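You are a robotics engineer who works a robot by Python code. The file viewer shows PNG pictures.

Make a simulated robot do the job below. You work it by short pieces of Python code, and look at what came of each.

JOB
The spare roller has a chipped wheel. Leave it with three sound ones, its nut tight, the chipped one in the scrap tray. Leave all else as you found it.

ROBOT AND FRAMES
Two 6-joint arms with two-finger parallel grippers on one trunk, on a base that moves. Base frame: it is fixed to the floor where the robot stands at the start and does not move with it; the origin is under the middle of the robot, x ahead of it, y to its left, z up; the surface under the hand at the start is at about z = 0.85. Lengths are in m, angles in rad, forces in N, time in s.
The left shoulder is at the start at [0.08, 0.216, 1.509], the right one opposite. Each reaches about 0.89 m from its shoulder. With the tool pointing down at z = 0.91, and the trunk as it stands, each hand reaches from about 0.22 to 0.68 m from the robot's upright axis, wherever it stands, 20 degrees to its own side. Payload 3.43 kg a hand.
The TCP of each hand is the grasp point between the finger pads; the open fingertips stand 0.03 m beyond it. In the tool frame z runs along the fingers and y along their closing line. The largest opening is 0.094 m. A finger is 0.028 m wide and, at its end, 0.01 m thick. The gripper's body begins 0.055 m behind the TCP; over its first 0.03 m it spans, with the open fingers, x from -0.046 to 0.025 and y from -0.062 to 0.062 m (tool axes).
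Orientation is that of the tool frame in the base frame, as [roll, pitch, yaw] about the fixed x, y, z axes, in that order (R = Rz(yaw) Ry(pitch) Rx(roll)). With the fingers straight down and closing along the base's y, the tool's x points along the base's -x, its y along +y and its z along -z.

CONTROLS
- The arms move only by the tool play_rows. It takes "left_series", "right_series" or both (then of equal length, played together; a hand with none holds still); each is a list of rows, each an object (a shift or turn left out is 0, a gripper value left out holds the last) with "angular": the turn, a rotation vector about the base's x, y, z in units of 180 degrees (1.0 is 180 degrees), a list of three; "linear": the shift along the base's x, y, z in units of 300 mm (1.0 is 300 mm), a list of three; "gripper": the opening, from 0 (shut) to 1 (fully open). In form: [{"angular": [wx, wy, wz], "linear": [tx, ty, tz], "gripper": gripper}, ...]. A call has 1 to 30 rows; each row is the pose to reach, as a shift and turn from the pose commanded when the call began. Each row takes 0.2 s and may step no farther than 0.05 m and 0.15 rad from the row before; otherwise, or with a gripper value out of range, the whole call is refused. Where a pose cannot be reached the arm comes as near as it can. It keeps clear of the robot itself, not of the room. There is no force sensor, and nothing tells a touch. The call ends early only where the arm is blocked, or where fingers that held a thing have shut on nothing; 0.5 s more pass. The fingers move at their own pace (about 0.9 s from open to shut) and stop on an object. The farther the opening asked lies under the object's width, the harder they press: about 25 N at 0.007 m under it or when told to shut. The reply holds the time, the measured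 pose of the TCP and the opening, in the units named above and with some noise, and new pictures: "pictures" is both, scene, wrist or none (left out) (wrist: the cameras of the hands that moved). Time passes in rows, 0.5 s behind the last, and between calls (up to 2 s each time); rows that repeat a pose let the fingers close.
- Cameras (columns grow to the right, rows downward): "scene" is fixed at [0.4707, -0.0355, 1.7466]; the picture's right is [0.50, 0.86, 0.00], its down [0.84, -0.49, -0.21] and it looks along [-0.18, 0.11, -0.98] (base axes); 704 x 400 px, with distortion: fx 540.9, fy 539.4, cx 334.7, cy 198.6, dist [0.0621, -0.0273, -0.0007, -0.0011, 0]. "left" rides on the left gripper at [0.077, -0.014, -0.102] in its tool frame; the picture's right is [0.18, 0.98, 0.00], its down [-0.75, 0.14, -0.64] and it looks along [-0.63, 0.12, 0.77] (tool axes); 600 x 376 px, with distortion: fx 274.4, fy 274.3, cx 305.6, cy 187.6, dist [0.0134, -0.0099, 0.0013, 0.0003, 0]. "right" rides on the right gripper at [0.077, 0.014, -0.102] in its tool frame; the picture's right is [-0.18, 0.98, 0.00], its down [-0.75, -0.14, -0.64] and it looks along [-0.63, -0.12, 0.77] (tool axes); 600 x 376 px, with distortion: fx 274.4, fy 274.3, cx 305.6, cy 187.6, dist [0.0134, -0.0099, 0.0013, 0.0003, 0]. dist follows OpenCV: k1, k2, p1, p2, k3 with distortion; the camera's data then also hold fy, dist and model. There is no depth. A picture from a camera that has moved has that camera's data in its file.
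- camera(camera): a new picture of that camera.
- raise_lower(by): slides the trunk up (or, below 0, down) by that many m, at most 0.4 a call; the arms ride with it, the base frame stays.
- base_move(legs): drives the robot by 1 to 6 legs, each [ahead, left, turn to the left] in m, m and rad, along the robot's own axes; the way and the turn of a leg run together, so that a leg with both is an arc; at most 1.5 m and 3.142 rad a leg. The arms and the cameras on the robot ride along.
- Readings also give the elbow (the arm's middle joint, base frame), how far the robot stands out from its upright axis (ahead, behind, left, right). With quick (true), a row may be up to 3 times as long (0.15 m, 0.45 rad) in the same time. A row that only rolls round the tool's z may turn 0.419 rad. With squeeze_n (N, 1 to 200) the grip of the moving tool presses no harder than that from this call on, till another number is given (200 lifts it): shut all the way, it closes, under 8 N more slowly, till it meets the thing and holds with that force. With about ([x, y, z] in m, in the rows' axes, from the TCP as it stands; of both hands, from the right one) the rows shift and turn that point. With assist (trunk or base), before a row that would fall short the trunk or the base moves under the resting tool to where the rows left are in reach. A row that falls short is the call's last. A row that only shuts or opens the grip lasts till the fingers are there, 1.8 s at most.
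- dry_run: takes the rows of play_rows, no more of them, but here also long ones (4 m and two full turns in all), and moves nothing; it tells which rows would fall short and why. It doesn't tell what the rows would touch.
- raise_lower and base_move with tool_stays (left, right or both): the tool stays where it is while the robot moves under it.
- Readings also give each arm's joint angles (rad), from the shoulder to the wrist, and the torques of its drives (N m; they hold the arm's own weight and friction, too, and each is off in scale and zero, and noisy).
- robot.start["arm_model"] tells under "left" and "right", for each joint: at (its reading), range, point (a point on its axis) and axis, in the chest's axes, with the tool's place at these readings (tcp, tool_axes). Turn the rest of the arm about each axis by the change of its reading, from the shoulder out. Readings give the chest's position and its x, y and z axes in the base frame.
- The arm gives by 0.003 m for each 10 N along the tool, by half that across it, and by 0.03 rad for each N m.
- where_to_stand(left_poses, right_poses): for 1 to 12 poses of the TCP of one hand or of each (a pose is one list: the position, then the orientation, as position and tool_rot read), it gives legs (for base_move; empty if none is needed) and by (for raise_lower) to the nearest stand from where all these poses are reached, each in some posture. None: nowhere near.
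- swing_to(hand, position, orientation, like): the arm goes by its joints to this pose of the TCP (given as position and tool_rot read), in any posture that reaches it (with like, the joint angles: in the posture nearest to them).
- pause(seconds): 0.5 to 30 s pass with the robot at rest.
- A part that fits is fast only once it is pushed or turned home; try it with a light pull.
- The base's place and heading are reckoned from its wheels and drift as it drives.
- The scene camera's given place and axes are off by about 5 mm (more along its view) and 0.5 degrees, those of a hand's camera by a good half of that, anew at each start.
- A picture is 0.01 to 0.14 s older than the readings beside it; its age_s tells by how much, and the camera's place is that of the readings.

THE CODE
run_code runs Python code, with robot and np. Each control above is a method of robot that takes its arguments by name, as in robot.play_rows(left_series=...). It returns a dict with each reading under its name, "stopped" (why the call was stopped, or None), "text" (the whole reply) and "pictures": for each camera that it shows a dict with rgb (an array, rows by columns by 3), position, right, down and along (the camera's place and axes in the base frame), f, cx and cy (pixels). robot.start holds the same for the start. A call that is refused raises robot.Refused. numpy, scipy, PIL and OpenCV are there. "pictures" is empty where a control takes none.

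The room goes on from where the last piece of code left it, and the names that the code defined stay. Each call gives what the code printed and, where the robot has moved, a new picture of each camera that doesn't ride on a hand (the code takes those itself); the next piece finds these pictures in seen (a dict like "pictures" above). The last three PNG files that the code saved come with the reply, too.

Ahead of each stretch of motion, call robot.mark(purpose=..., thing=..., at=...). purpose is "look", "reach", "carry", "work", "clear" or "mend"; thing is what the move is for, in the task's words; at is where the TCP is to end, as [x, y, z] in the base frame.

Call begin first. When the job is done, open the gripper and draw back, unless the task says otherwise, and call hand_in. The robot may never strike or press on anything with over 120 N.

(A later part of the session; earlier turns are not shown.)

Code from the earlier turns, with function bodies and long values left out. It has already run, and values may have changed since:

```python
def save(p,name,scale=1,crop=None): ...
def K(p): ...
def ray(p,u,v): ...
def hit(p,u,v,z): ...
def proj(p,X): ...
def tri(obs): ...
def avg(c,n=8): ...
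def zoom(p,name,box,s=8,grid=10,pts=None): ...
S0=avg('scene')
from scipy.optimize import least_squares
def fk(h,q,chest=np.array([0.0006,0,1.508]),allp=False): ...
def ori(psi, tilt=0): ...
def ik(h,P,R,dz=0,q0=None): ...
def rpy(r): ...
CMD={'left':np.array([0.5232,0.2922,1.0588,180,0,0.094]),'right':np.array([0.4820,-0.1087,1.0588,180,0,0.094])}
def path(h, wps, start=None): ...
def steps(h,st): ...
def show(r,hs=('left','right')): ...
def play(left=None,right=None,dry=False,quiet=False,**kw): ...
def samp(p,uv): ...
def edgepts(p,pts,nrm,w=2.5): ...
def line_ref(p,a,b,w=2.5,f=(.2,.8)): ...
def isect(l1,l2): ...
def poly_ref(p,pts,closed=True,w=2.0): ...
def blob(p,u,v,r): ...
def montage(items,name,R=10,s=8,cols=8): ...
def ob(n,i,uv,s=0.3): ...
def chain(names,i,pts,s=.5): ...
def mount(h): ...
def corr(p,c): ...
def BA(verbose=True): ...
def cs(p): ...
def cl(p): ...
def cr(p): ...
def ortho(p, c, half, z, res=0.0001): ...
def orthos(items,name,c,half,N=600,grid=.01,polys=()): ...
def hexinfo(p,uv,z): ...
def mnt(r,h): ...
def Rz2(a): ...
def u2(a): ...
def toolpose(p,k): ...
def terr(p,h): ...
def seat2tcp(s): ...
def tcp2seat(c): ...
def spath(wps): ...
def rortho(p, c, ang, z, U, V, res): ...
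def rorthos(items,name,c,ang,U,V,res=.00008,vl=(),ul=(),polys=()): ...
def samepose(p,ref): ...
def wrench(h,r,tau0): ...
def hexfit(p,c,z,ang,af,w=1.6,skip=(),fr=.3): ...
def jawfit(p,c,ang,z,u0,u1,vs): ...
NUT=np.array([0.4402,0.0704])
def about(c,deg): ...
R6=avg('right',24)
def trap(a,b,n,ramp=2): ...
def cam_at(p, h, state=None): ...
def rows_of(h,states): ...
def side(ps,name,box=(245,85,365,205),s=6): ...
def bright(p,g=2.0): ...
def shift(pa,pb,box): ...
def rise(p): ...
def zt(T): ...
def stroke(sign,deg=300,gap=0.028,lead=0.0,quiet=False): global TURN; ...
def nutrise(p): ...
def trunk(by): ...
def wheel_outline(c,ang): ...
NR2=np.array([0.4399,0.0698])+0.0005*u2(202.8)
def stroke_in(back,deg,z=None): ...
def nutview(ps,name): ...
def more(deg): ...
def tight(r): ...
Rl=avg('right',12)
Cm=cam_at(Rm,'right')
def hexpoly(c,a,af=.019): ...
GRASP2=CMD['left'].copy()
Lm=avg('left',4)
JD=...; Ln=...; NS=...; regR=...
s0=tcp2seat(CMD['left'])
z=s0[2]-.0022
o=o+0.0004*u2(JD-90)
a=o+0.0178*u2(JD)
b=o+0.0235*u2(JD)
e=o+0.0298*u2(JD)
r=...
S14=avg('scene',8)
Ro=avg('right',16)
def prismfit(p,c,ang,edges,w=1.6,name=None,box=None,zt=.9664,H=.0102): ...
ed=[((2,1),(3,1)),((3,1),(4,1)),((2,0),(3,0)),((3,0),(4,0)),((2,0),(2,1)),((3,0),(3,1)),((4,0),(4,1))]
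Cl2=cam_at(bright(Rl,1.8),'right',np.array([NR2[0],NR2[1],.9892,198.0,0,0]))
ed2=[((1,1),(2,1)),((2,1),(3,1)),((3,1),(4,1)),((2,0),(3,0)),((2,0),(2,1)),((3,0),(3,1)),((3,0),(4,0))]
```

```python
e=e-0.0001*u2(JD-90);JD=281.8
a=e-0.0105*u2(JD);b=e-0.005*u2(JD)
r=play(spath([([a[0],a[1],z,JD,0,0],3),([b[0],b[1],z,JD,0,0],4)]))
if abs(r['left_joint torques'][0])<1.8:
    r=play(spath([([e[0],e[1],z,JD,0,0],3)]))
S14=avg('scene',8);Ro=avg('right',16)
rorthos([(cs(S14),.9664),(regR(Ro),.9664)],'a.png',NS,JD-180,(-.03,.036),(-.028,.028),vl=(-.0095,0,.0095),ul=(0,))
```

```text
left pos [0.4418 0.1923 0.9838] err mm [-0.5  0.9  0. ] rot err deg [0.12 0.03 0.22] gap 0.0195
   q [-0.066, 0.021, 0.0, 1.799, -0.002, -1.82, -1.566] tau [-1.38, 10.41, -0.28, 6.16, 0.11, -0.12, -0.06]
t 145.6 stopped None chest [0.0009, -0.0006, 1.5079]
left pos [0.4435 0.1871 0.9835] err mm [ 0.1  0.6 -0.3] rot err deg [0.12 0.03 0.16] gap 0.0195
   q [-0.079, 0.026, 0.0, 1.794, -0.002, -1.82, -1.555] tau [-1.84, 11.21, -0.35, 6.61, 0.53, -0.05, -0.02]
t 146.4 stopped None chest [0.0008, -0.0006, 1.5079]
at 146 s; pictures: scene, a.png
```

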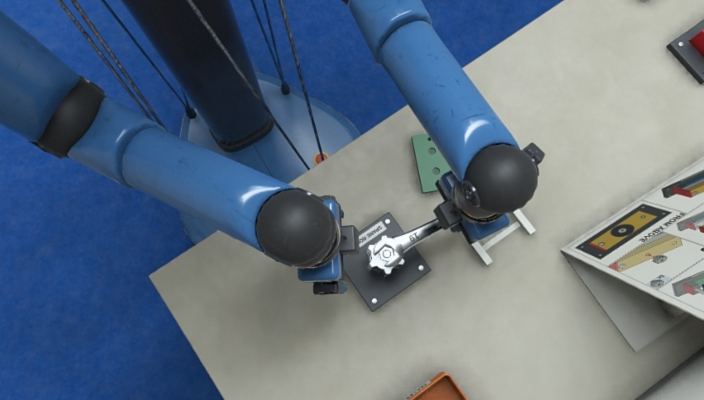

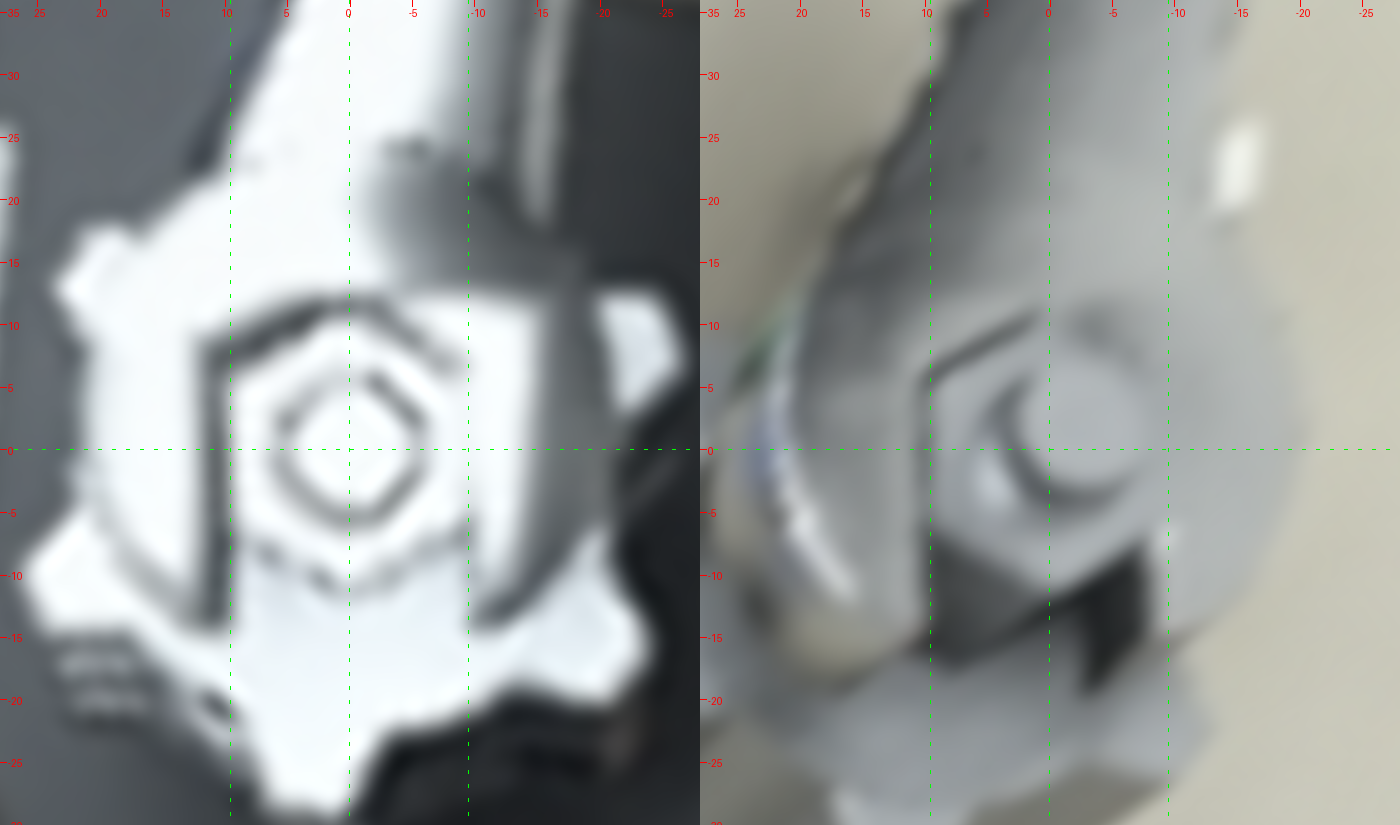

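```python
ON2=CMD['left'].copy();ANG=0
def ntorque(r):
    t=r['left_joint torques'];q=r['left_joint angles'];p=np.array(r['left_position'][:2]);a=np.degrees(q[0])
    Mz=-(t[6]-.15);Fr=-(t[5]-.2)/.157;Ft=(-(t[0]+.3)-Mz)/np.linalg.norm(p-[.08,.2156]);F=Fr*u2(a)+Ft*u2(a+90);d=p-NUT
    return round(Mz+d[0]*F[1]-d[1]*F[0],2),F,Mz
def tighten(deg,n):
    global ANG
    l=[about(ON2,-(ANG+x[0])) for x in trap([0],[deg],n,1)];ANG+=deg
    r=play(l);print(ANG,ntorque(r));return r
robot.mark(purpose='work',thing='nut',at=[float(x) for x in about(ON2,-40)[:3]])
r=tighten(14,5)
if ntorque(r)[0]<1.3: r=tighten(12,4)
S15=avg('scene',8);Rp=avg('right',16)
rorthos([(cs(S15),.9664),(regR(Rp),.9664)],'a.png',NS,JD-180-ANG,(-.03,.036),(-.028,.028),vl=(-.0095,0,.0095),ul=(0,))
```

```text
left pos [0.4696 0.1851 0.9842] err mm [-1.7  2.9  0.4] rot err deg [-0.05  0.23  0.52] gap 0.0196
   q [-0.082, 0.105, 0.0, 1.703, 0.0, -1.812, -1.787] tau [-1.98, 13.28, -0.48, 6.54, 0.59, 0.96, -0.21]
t 147.7 stopped None chest [-0.0004, 0.0003, 1.5076]
14 (np.float64(0.99), array([-4.5478,  3.7629]), 0.36)
left pos [0.4905 0.1771 0.9841] err mm [-3.4  3.8  0.3] rot err deg [0.01 0.49 1.18] gap 0.0191
   q [-0.098, 0.168, 0.0, 1.621, 0.0, -1.798, -1.97] tau [-2.32, 15.68, 0.0, 7.27, 1.04, 1.48, -0.44]
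t 148.8 stopped None chest [-0.0019, 0.0013, 1.5081]
26 (np.float64(1.63), array([-7.7744,  4.2494]), 0.59)
at 149 s; pictures: scene, a.png
```

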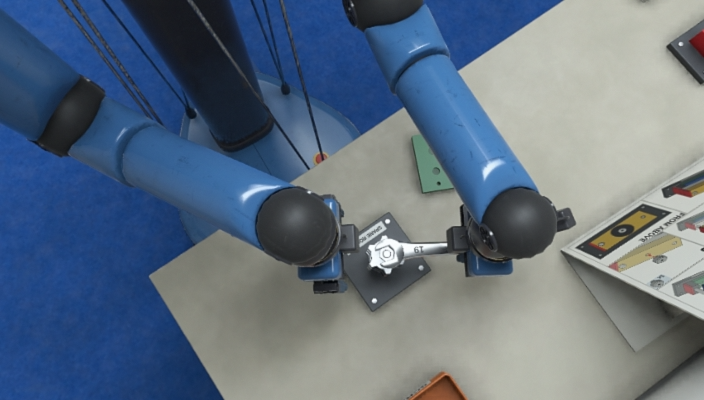

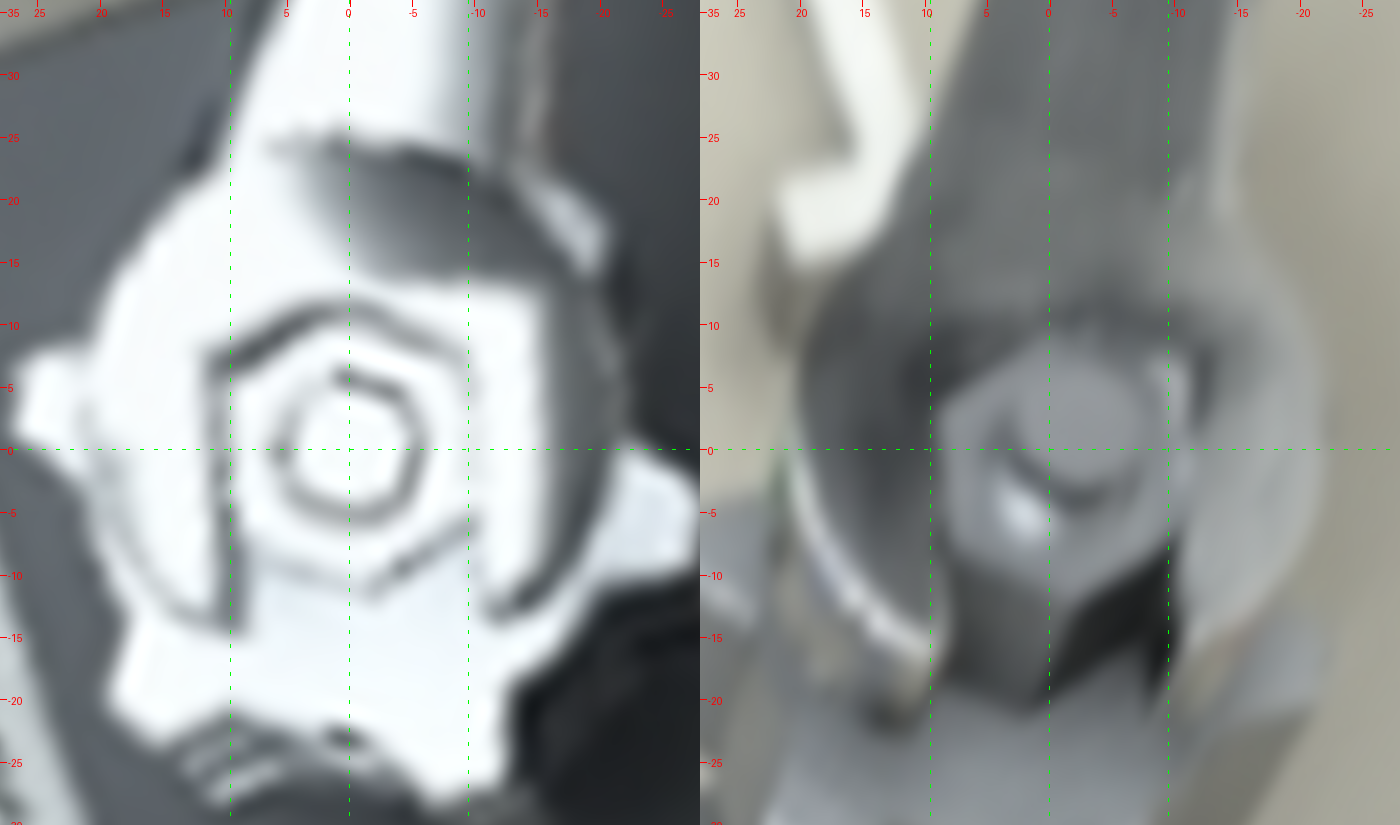

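```python
r=tighten(10,4)
if ntorque(r)[0]<2.35 and r['left_finger_gap']<0.022: r=tighten(7,3)
S15=avg('scene',8);Rp=avg('right',16);Lp=avg('left',4)
rorthos([(cs(S15),.9664),(regR(Rp),.9664)],'a.png',NS,JD-180-ANG,(-.03,.036),(-.028,.028),vl=(-.0095,0,.0095),ul=(0,))
side([Ln,Lp],'b.png',(240,0,380,240),4)
```

```text
left pos [0.4915 0.1745 0.9836] err mm [-19.5  12.1  -0.2] rot err deg [0.87 2.36 1.76] gap 0.0243
   q [-0.117, 0.209, 0.0, 1.557, -0.016, -1.813, -2.121] tau [-8.73, 32.36, -0.08, 12.21, 3.95, 8.19, -0.75]
t 149.8 stopped None chest [-0.0084, 0.0045, 1.5066]
36 (np.float64(7.17), array([-48.4183,  24.0246]), 0.9)
at 150 s; pictures: scene, a.png, b.png
```

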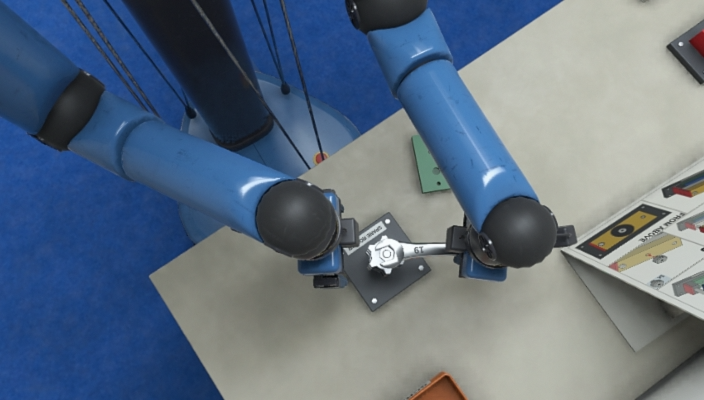

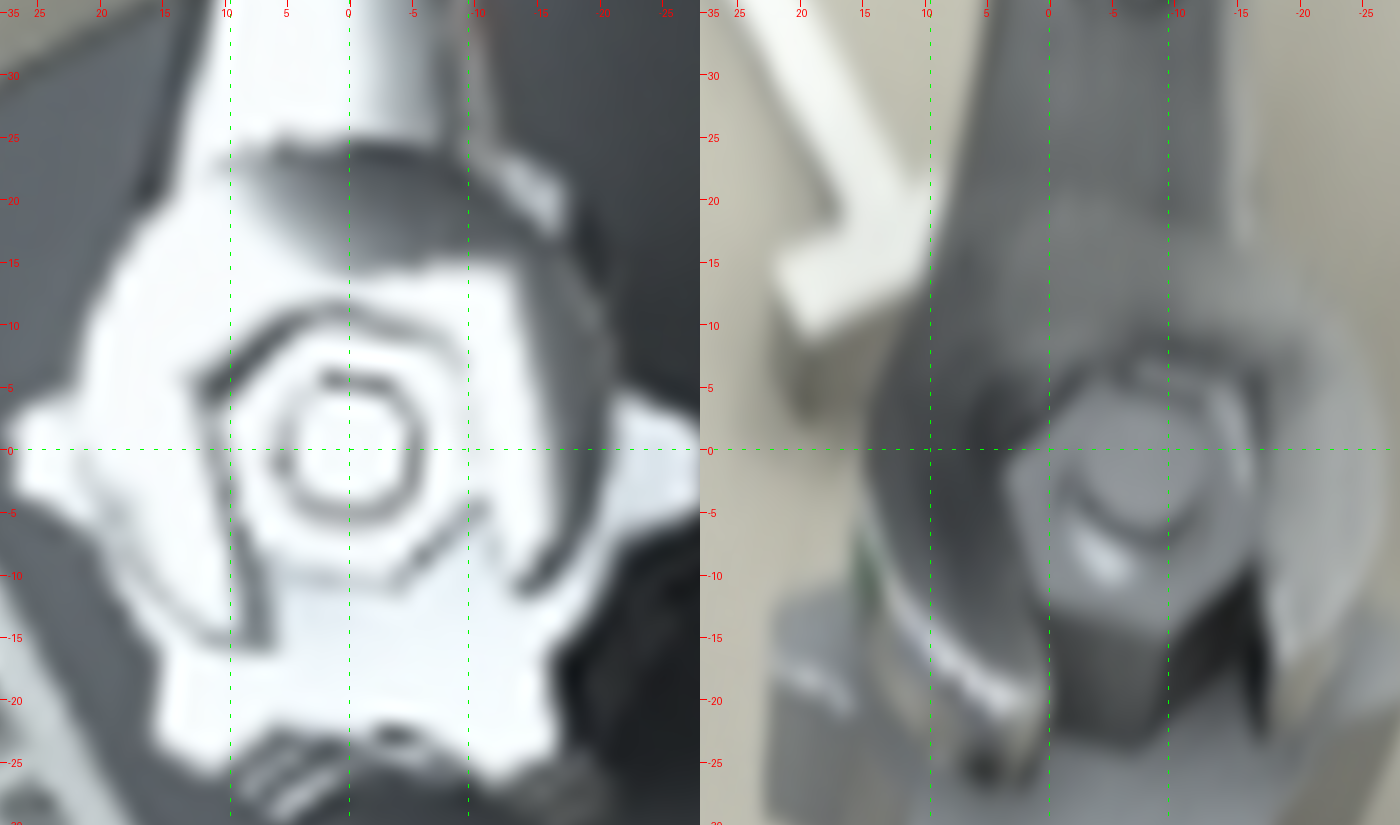

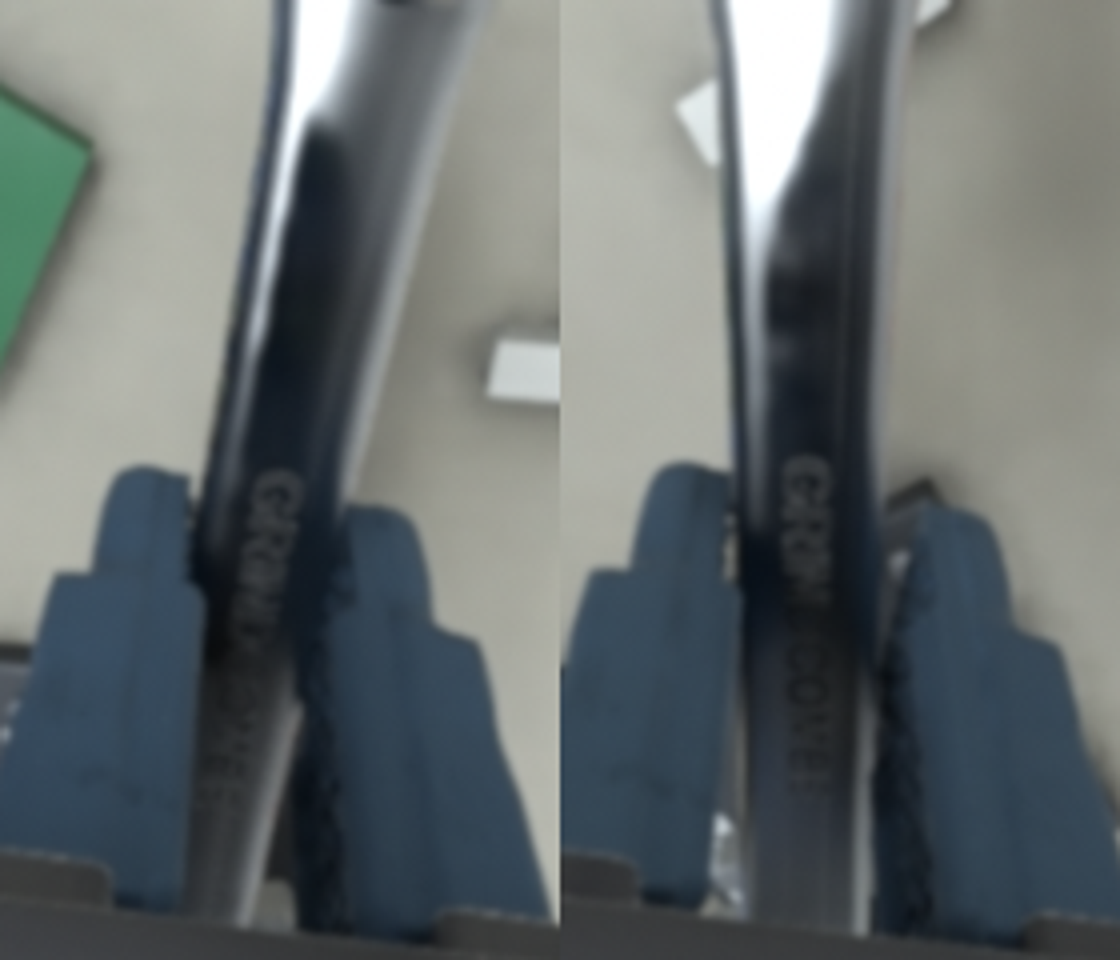

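```python
robot.mark(purpose='clear',thing='nut',at=[float(x) for x in about(ON2,-22)[:3]])
r=tighten(-14,5)
S16=avg('scene',8);Rq=avg('right',16);Lq=avg('left',4)
rorthos([(cs(S16),.9664),(regR(Rq),.9664)],'a.png',NS,JD-180-ANG,(-.03,.036),(-.028,.028),vl=(-.0095,0,.0095),ul=(0,))
side([Ln,Lq],'b.png',(240,0,380,240),4)
print(hexfit(regR(Rq),NS,.9662,20,.019),r['robot x, y, heading'])
```

```text
left pos [0.487  0.1775 0.9844] err mm [0.4 0.7 0.6] rot err deg [ 0.06 -0.13 -0.01] gap 0.0189
   q [-0.094, 0.147, 0.0, 1.651, -0.002, -1.794, -1.923] tau [-1.82, 11.49, -0.34, 6.49, 0.82, -0.31, -0.03]
t 151.4 stopped None chest [0.0004, 0.0008, 1.5065]
22 (np.float64(-0.06), array([3.5418, 2.9587]), 0.18)
(array([ 0.4403,  0.0698, 19.8785,  0.0196]), 0.44) [-0.0004, -0.0014, 0.004]
at 151 s; pictures: scene, a.png, b.png
```

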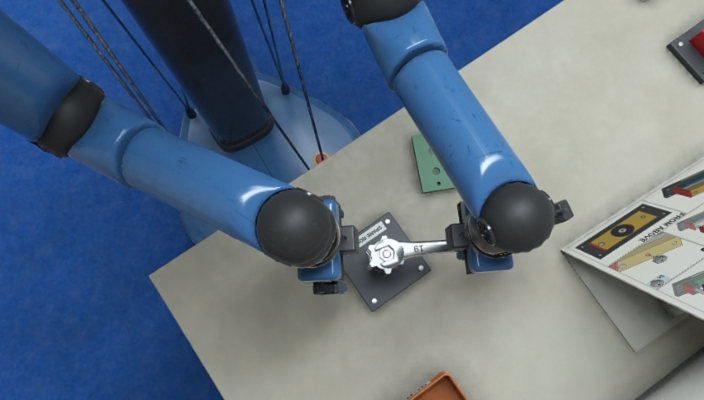

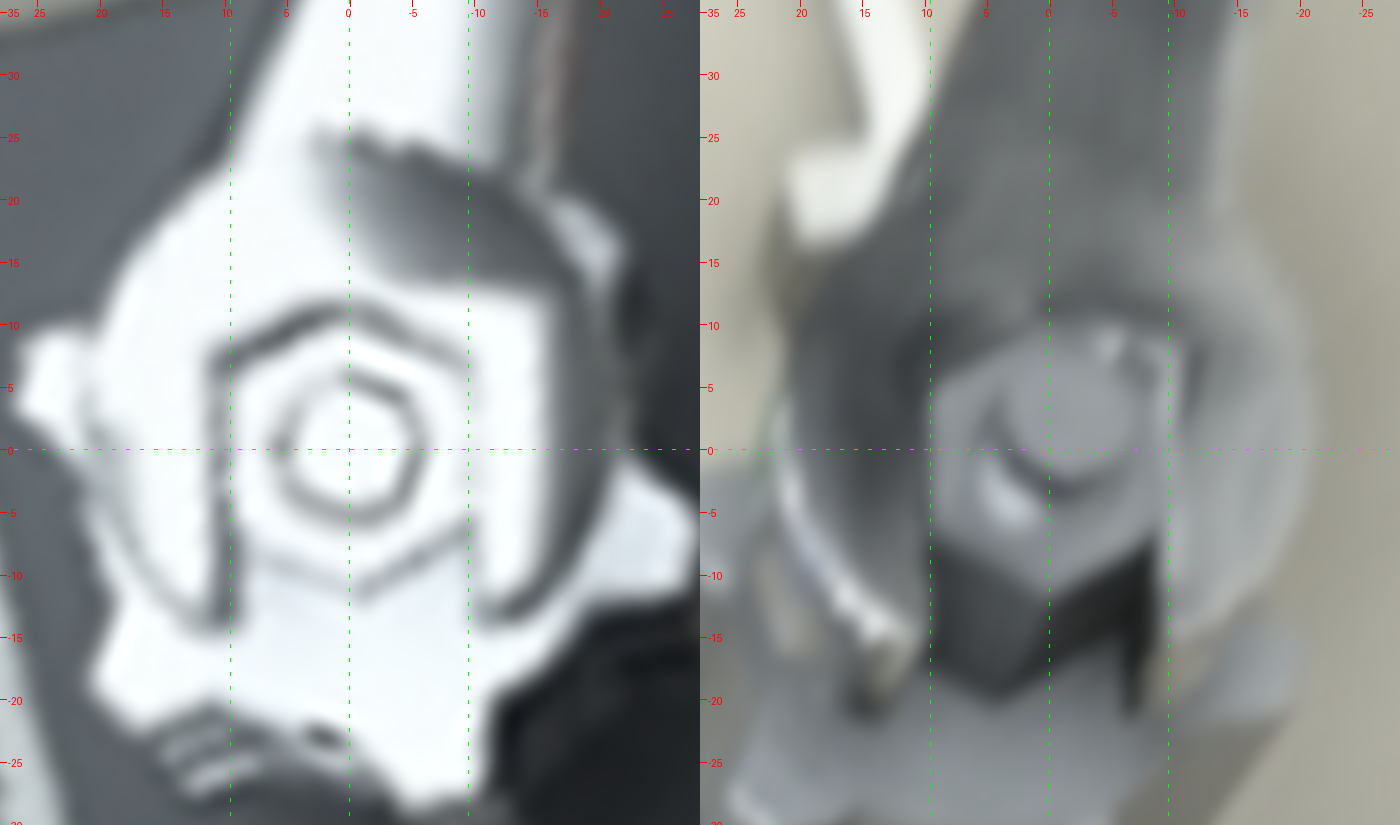

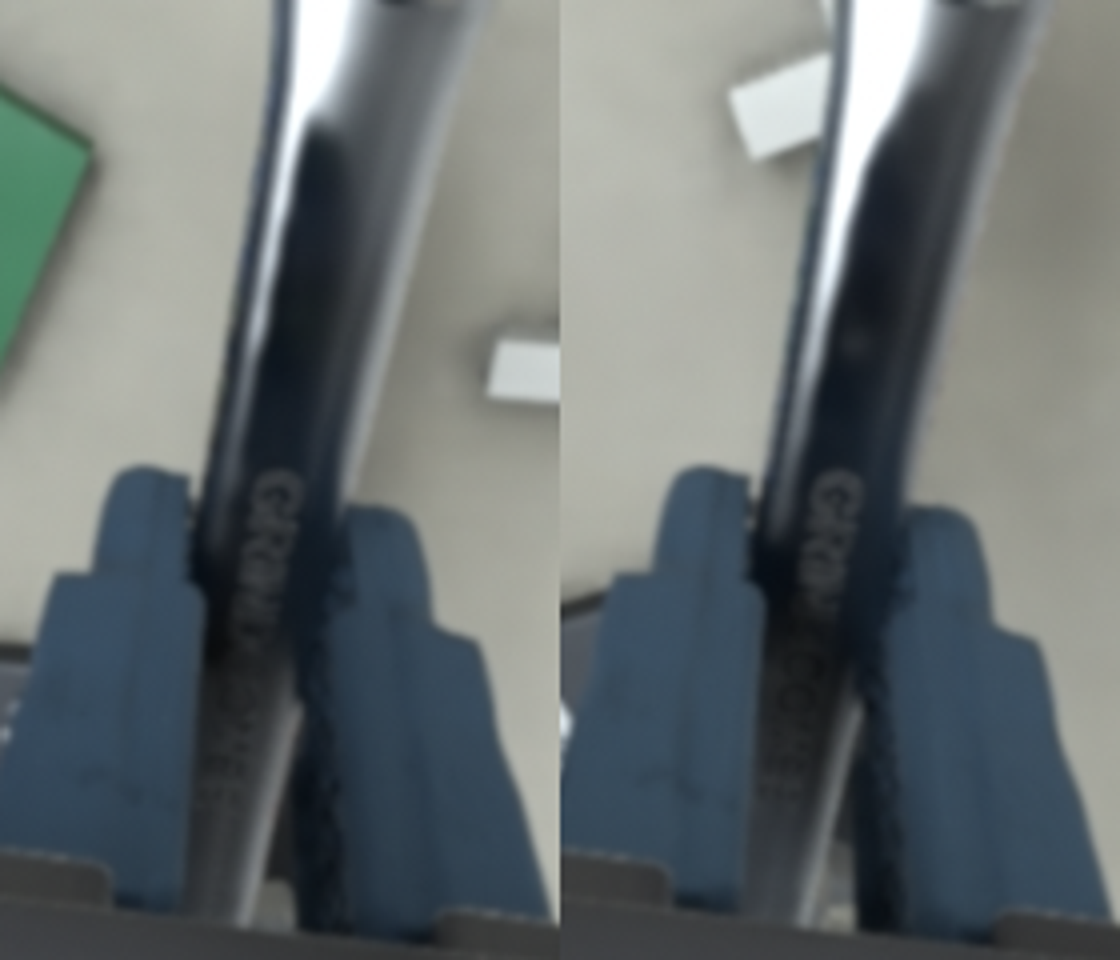

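```python
c=CMD['left'].copy();a=c.copy();a[:2]+=0.032*u2(80)+0.0004*u2(-10)
g=GRASP2.copy();g[:2]+=0.001*u2(94.3);g[2]+=0.0003;g[3]-=0.4
b=np.array([0.499,0.255,0.972,82,0,0]);h=g.copy();h[2]+=0.02
l=path('left',[(a,6),(b,4),(h,5),(g,4)]);print(steps('left',l))
robot.mark(purpose='carry',thing='spanner',at=[float(x) for x in g[:3]])
r=play(l)
Lr=avg('left',2);S17=avg('scene',8);Rr=avg('right',24)
print(prismfit(regR(Rr),NS,21,[((3,1),(4,1)),((4,1),(5,1)),((3,0),(4,0)),((4,0),(5,0))]))
side([Lm,Lr],'a.png',(200,0,420,240),3);zoom(Rr,'b.png',(260,90,380,230),7)
```

```text
(np.float64(0.01773240146814426), 0.10277800848385367)
left pos [0.5029 0.2811 0.8864] err mm [-1.1  0.1  0.3] rot err deg [-0.1  -0.21  0.07] gap 0.0189
   q [0.155, 0.222, 0.0, 1.244, 0.0, -1.461, -1.658] tau [-0.64, 13.03, -0.54, 6.44, 0.09, 0.15, 0.19]
t 155.4 stopped None chest [0.0003, 0.0005, 1.5065]
(array([ 0.4399,  0.0695, 18.7688,  0.019 ,  0.0094]), np.float64(0.1397012744803302))
at 155 s; pictures: scene, a.png, b.png
```

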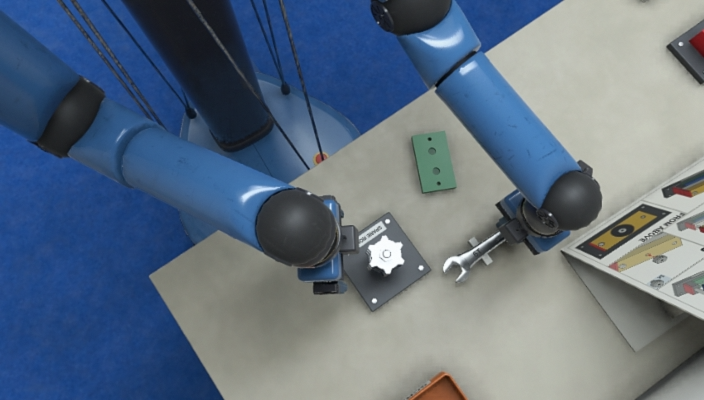

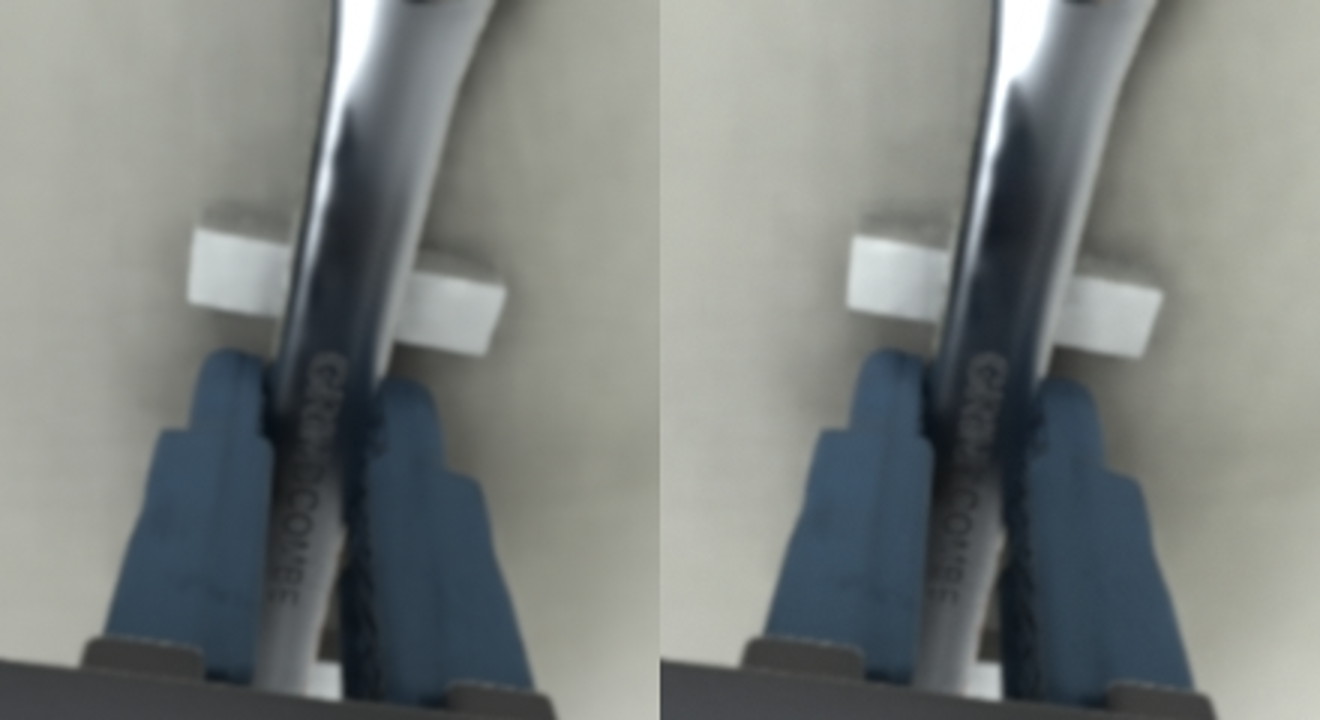

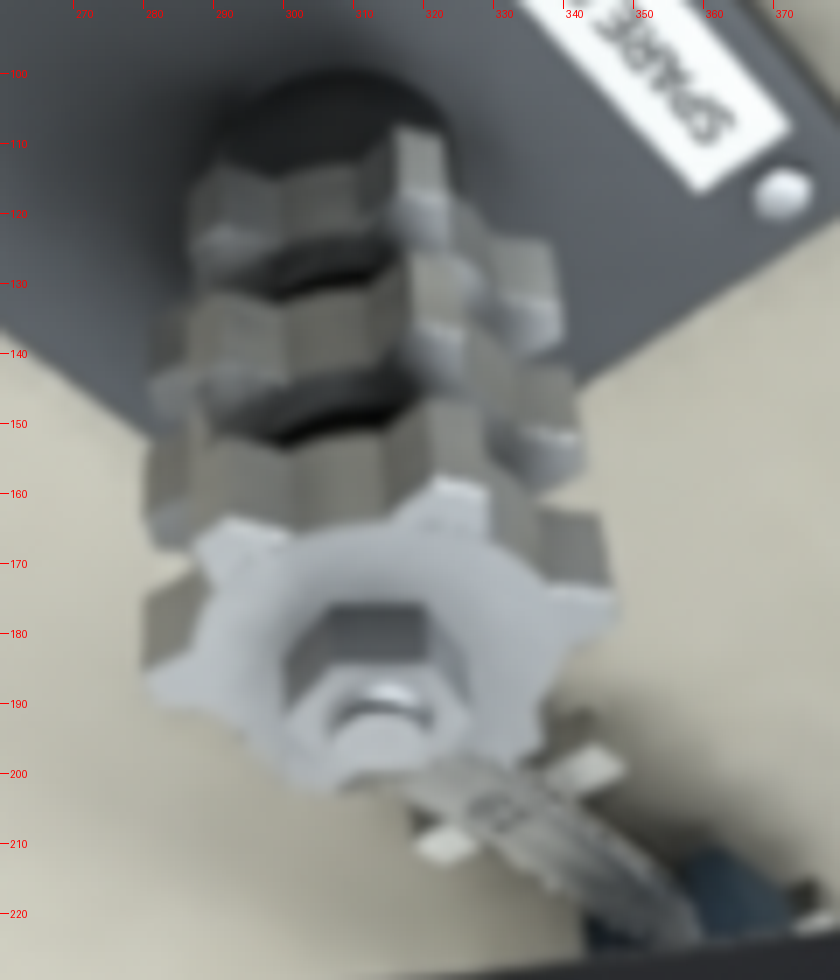

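```python
robot.mark(purpose='clear',thing='spanner',at=[0.495,0.285,1.03])
c=CMD['left'].copy();c[5]=0.034
l=[c]+path('left',[([None,None,0.92,None,0,0.045],3),([0.495,0.285,1.03,None,0,0.094],6)],start=c)
rr=[CMD['right'].copy()]+path('right',[([0.43,-0.10,1.055,222,5,0.094],9)]);print(steps('left',l),steps('right',rr))
d=play(l,rr,dry=True)
if 'every row is in reach' in d['text']:
    r=play(l,rr)
    S18=avg('scene',4);Rs=avg('right',4);Ls=avg('left',4)
    save(Rs,'a.png',2);save(Ls,'b.png',2)
    side([S0,S18],'c.png',(310,110,600,400),3)
```

```text
(np.float64(0.024704036399375656), 0.0) (np.float64(0.01871833658573518), 0.05972086661629691)
every row is in reach
left pos [0.4929 0.2864 1.0286] err mm [-2.1  1.4 -1.4] rot err deg [0.22 0.11 0.07] gap 0.0938
   q [0.168, 0.199, 0.0, 1.723, -0.003, -1.923, -1.672] tau [-0.47, 13.72, -0.12, 6.04, 0.07, 0.23, 0.08]
right pos [ 0.4287 -0.1011  1.0555] err mm [-1.3 -1.1  0.5] rot err deg [-0.01 -0.22 -0.1 ] gap 0.0929
   q [-0.298, 0.038, 0.0, 2.007, 0.038, -1.963, -0.417] tau [-0.59, 7.45, 2.22, 4.08, -0.01, 0.21, -0.07]
t 158.3 stopped None chest [0.0003, 0.0005, 1.5065]
at 158 s; pictures: scene, a.png, b.png, c.png
```

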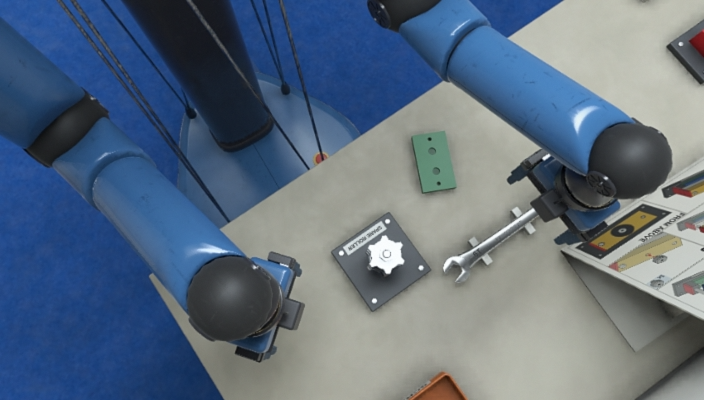

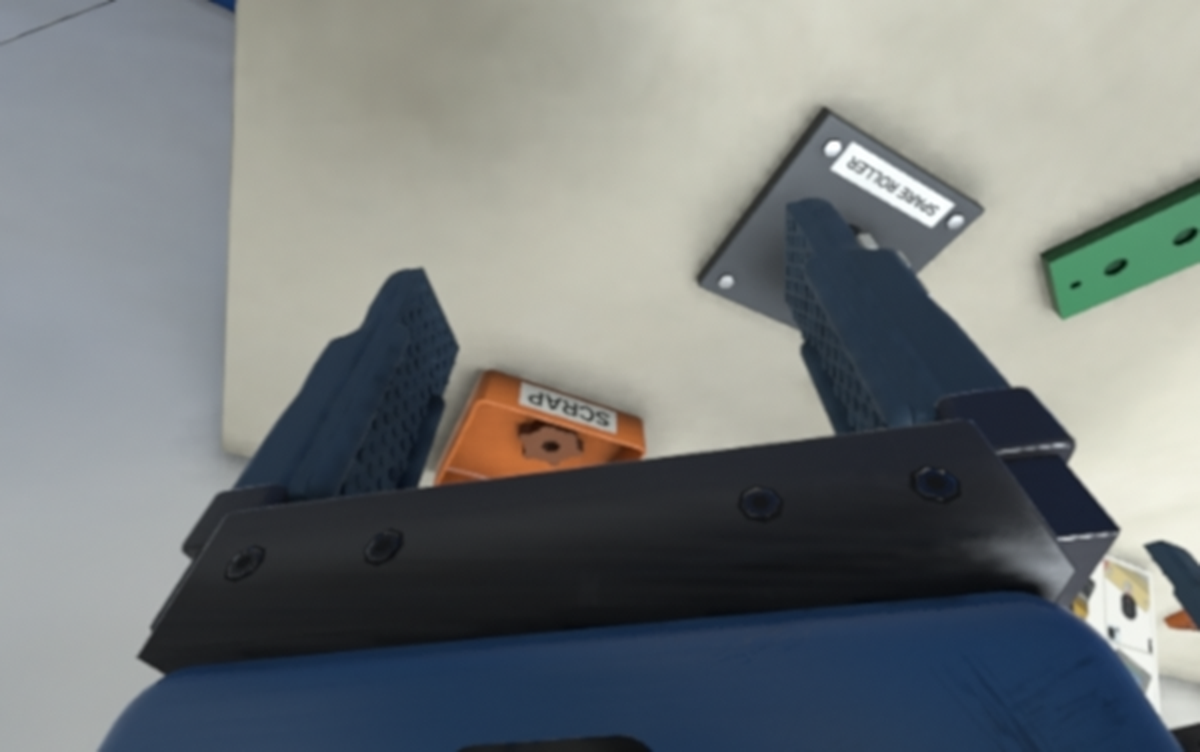

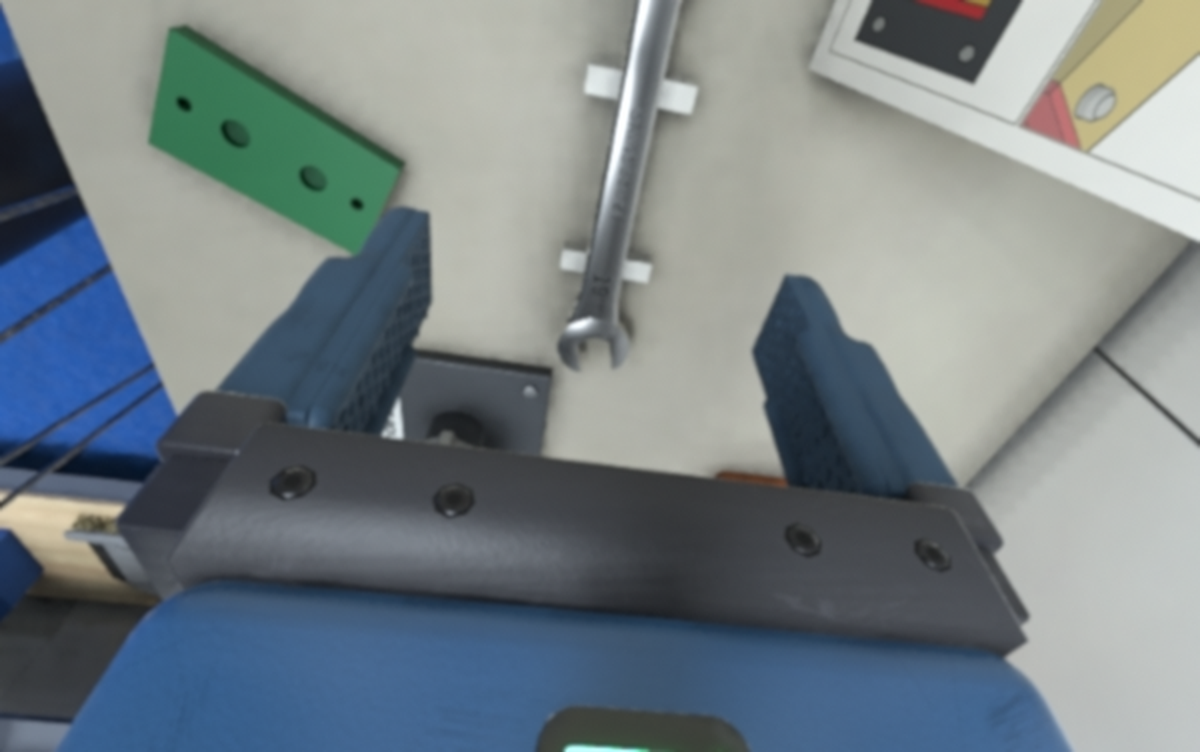

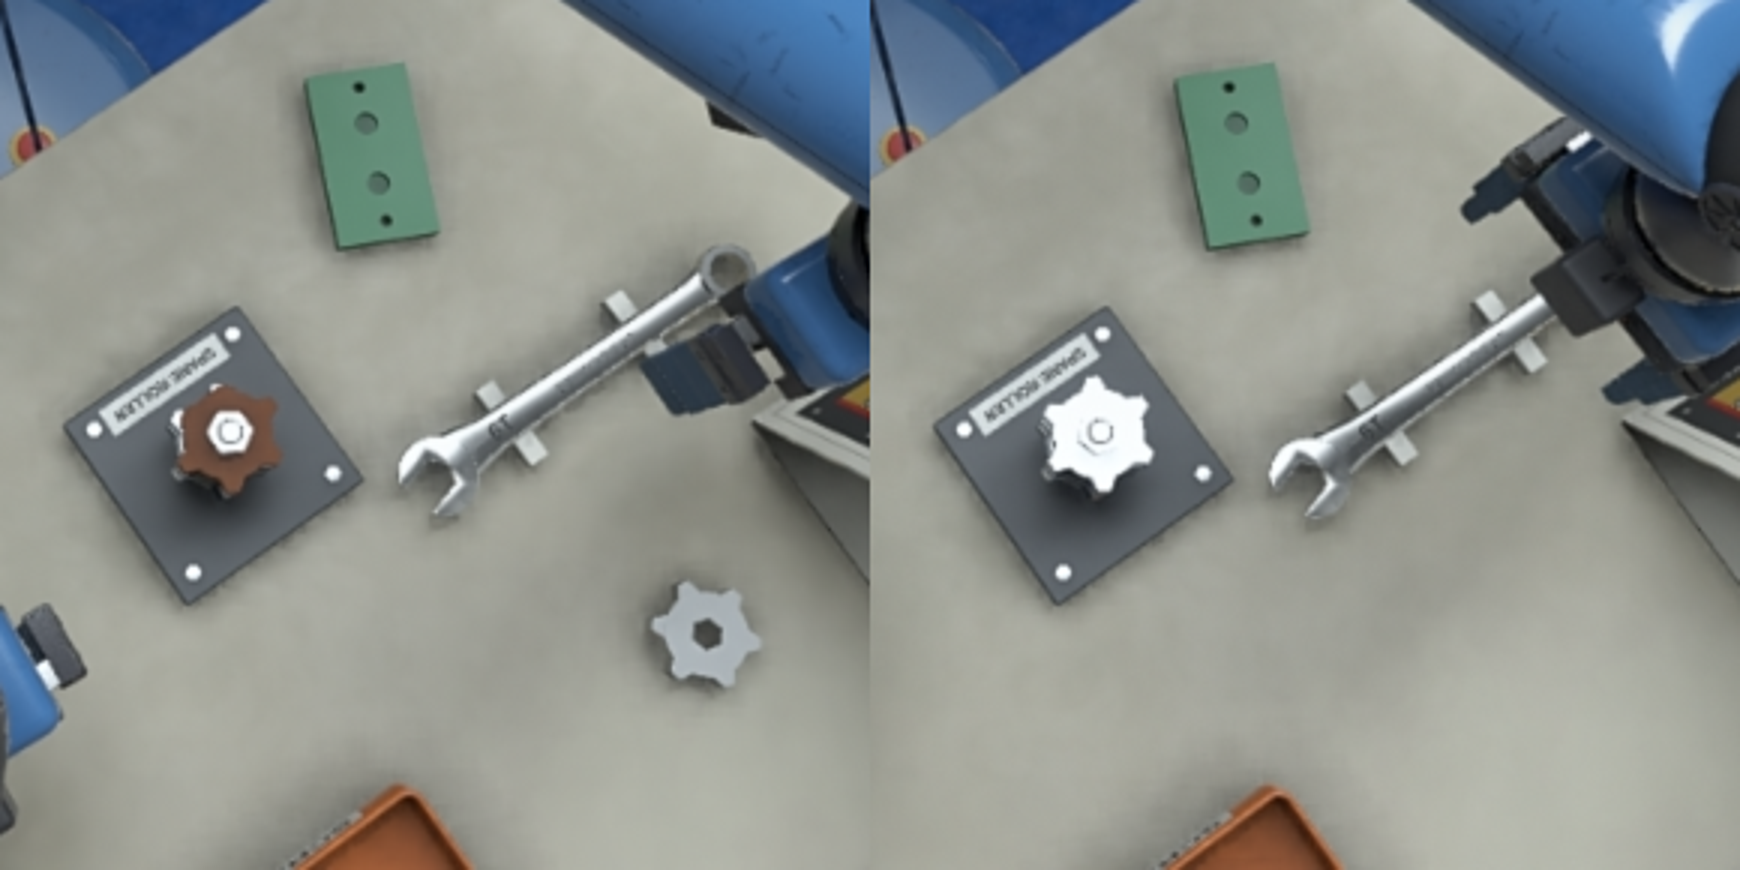

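Request:
hand_in()

```text
Handed in.
```

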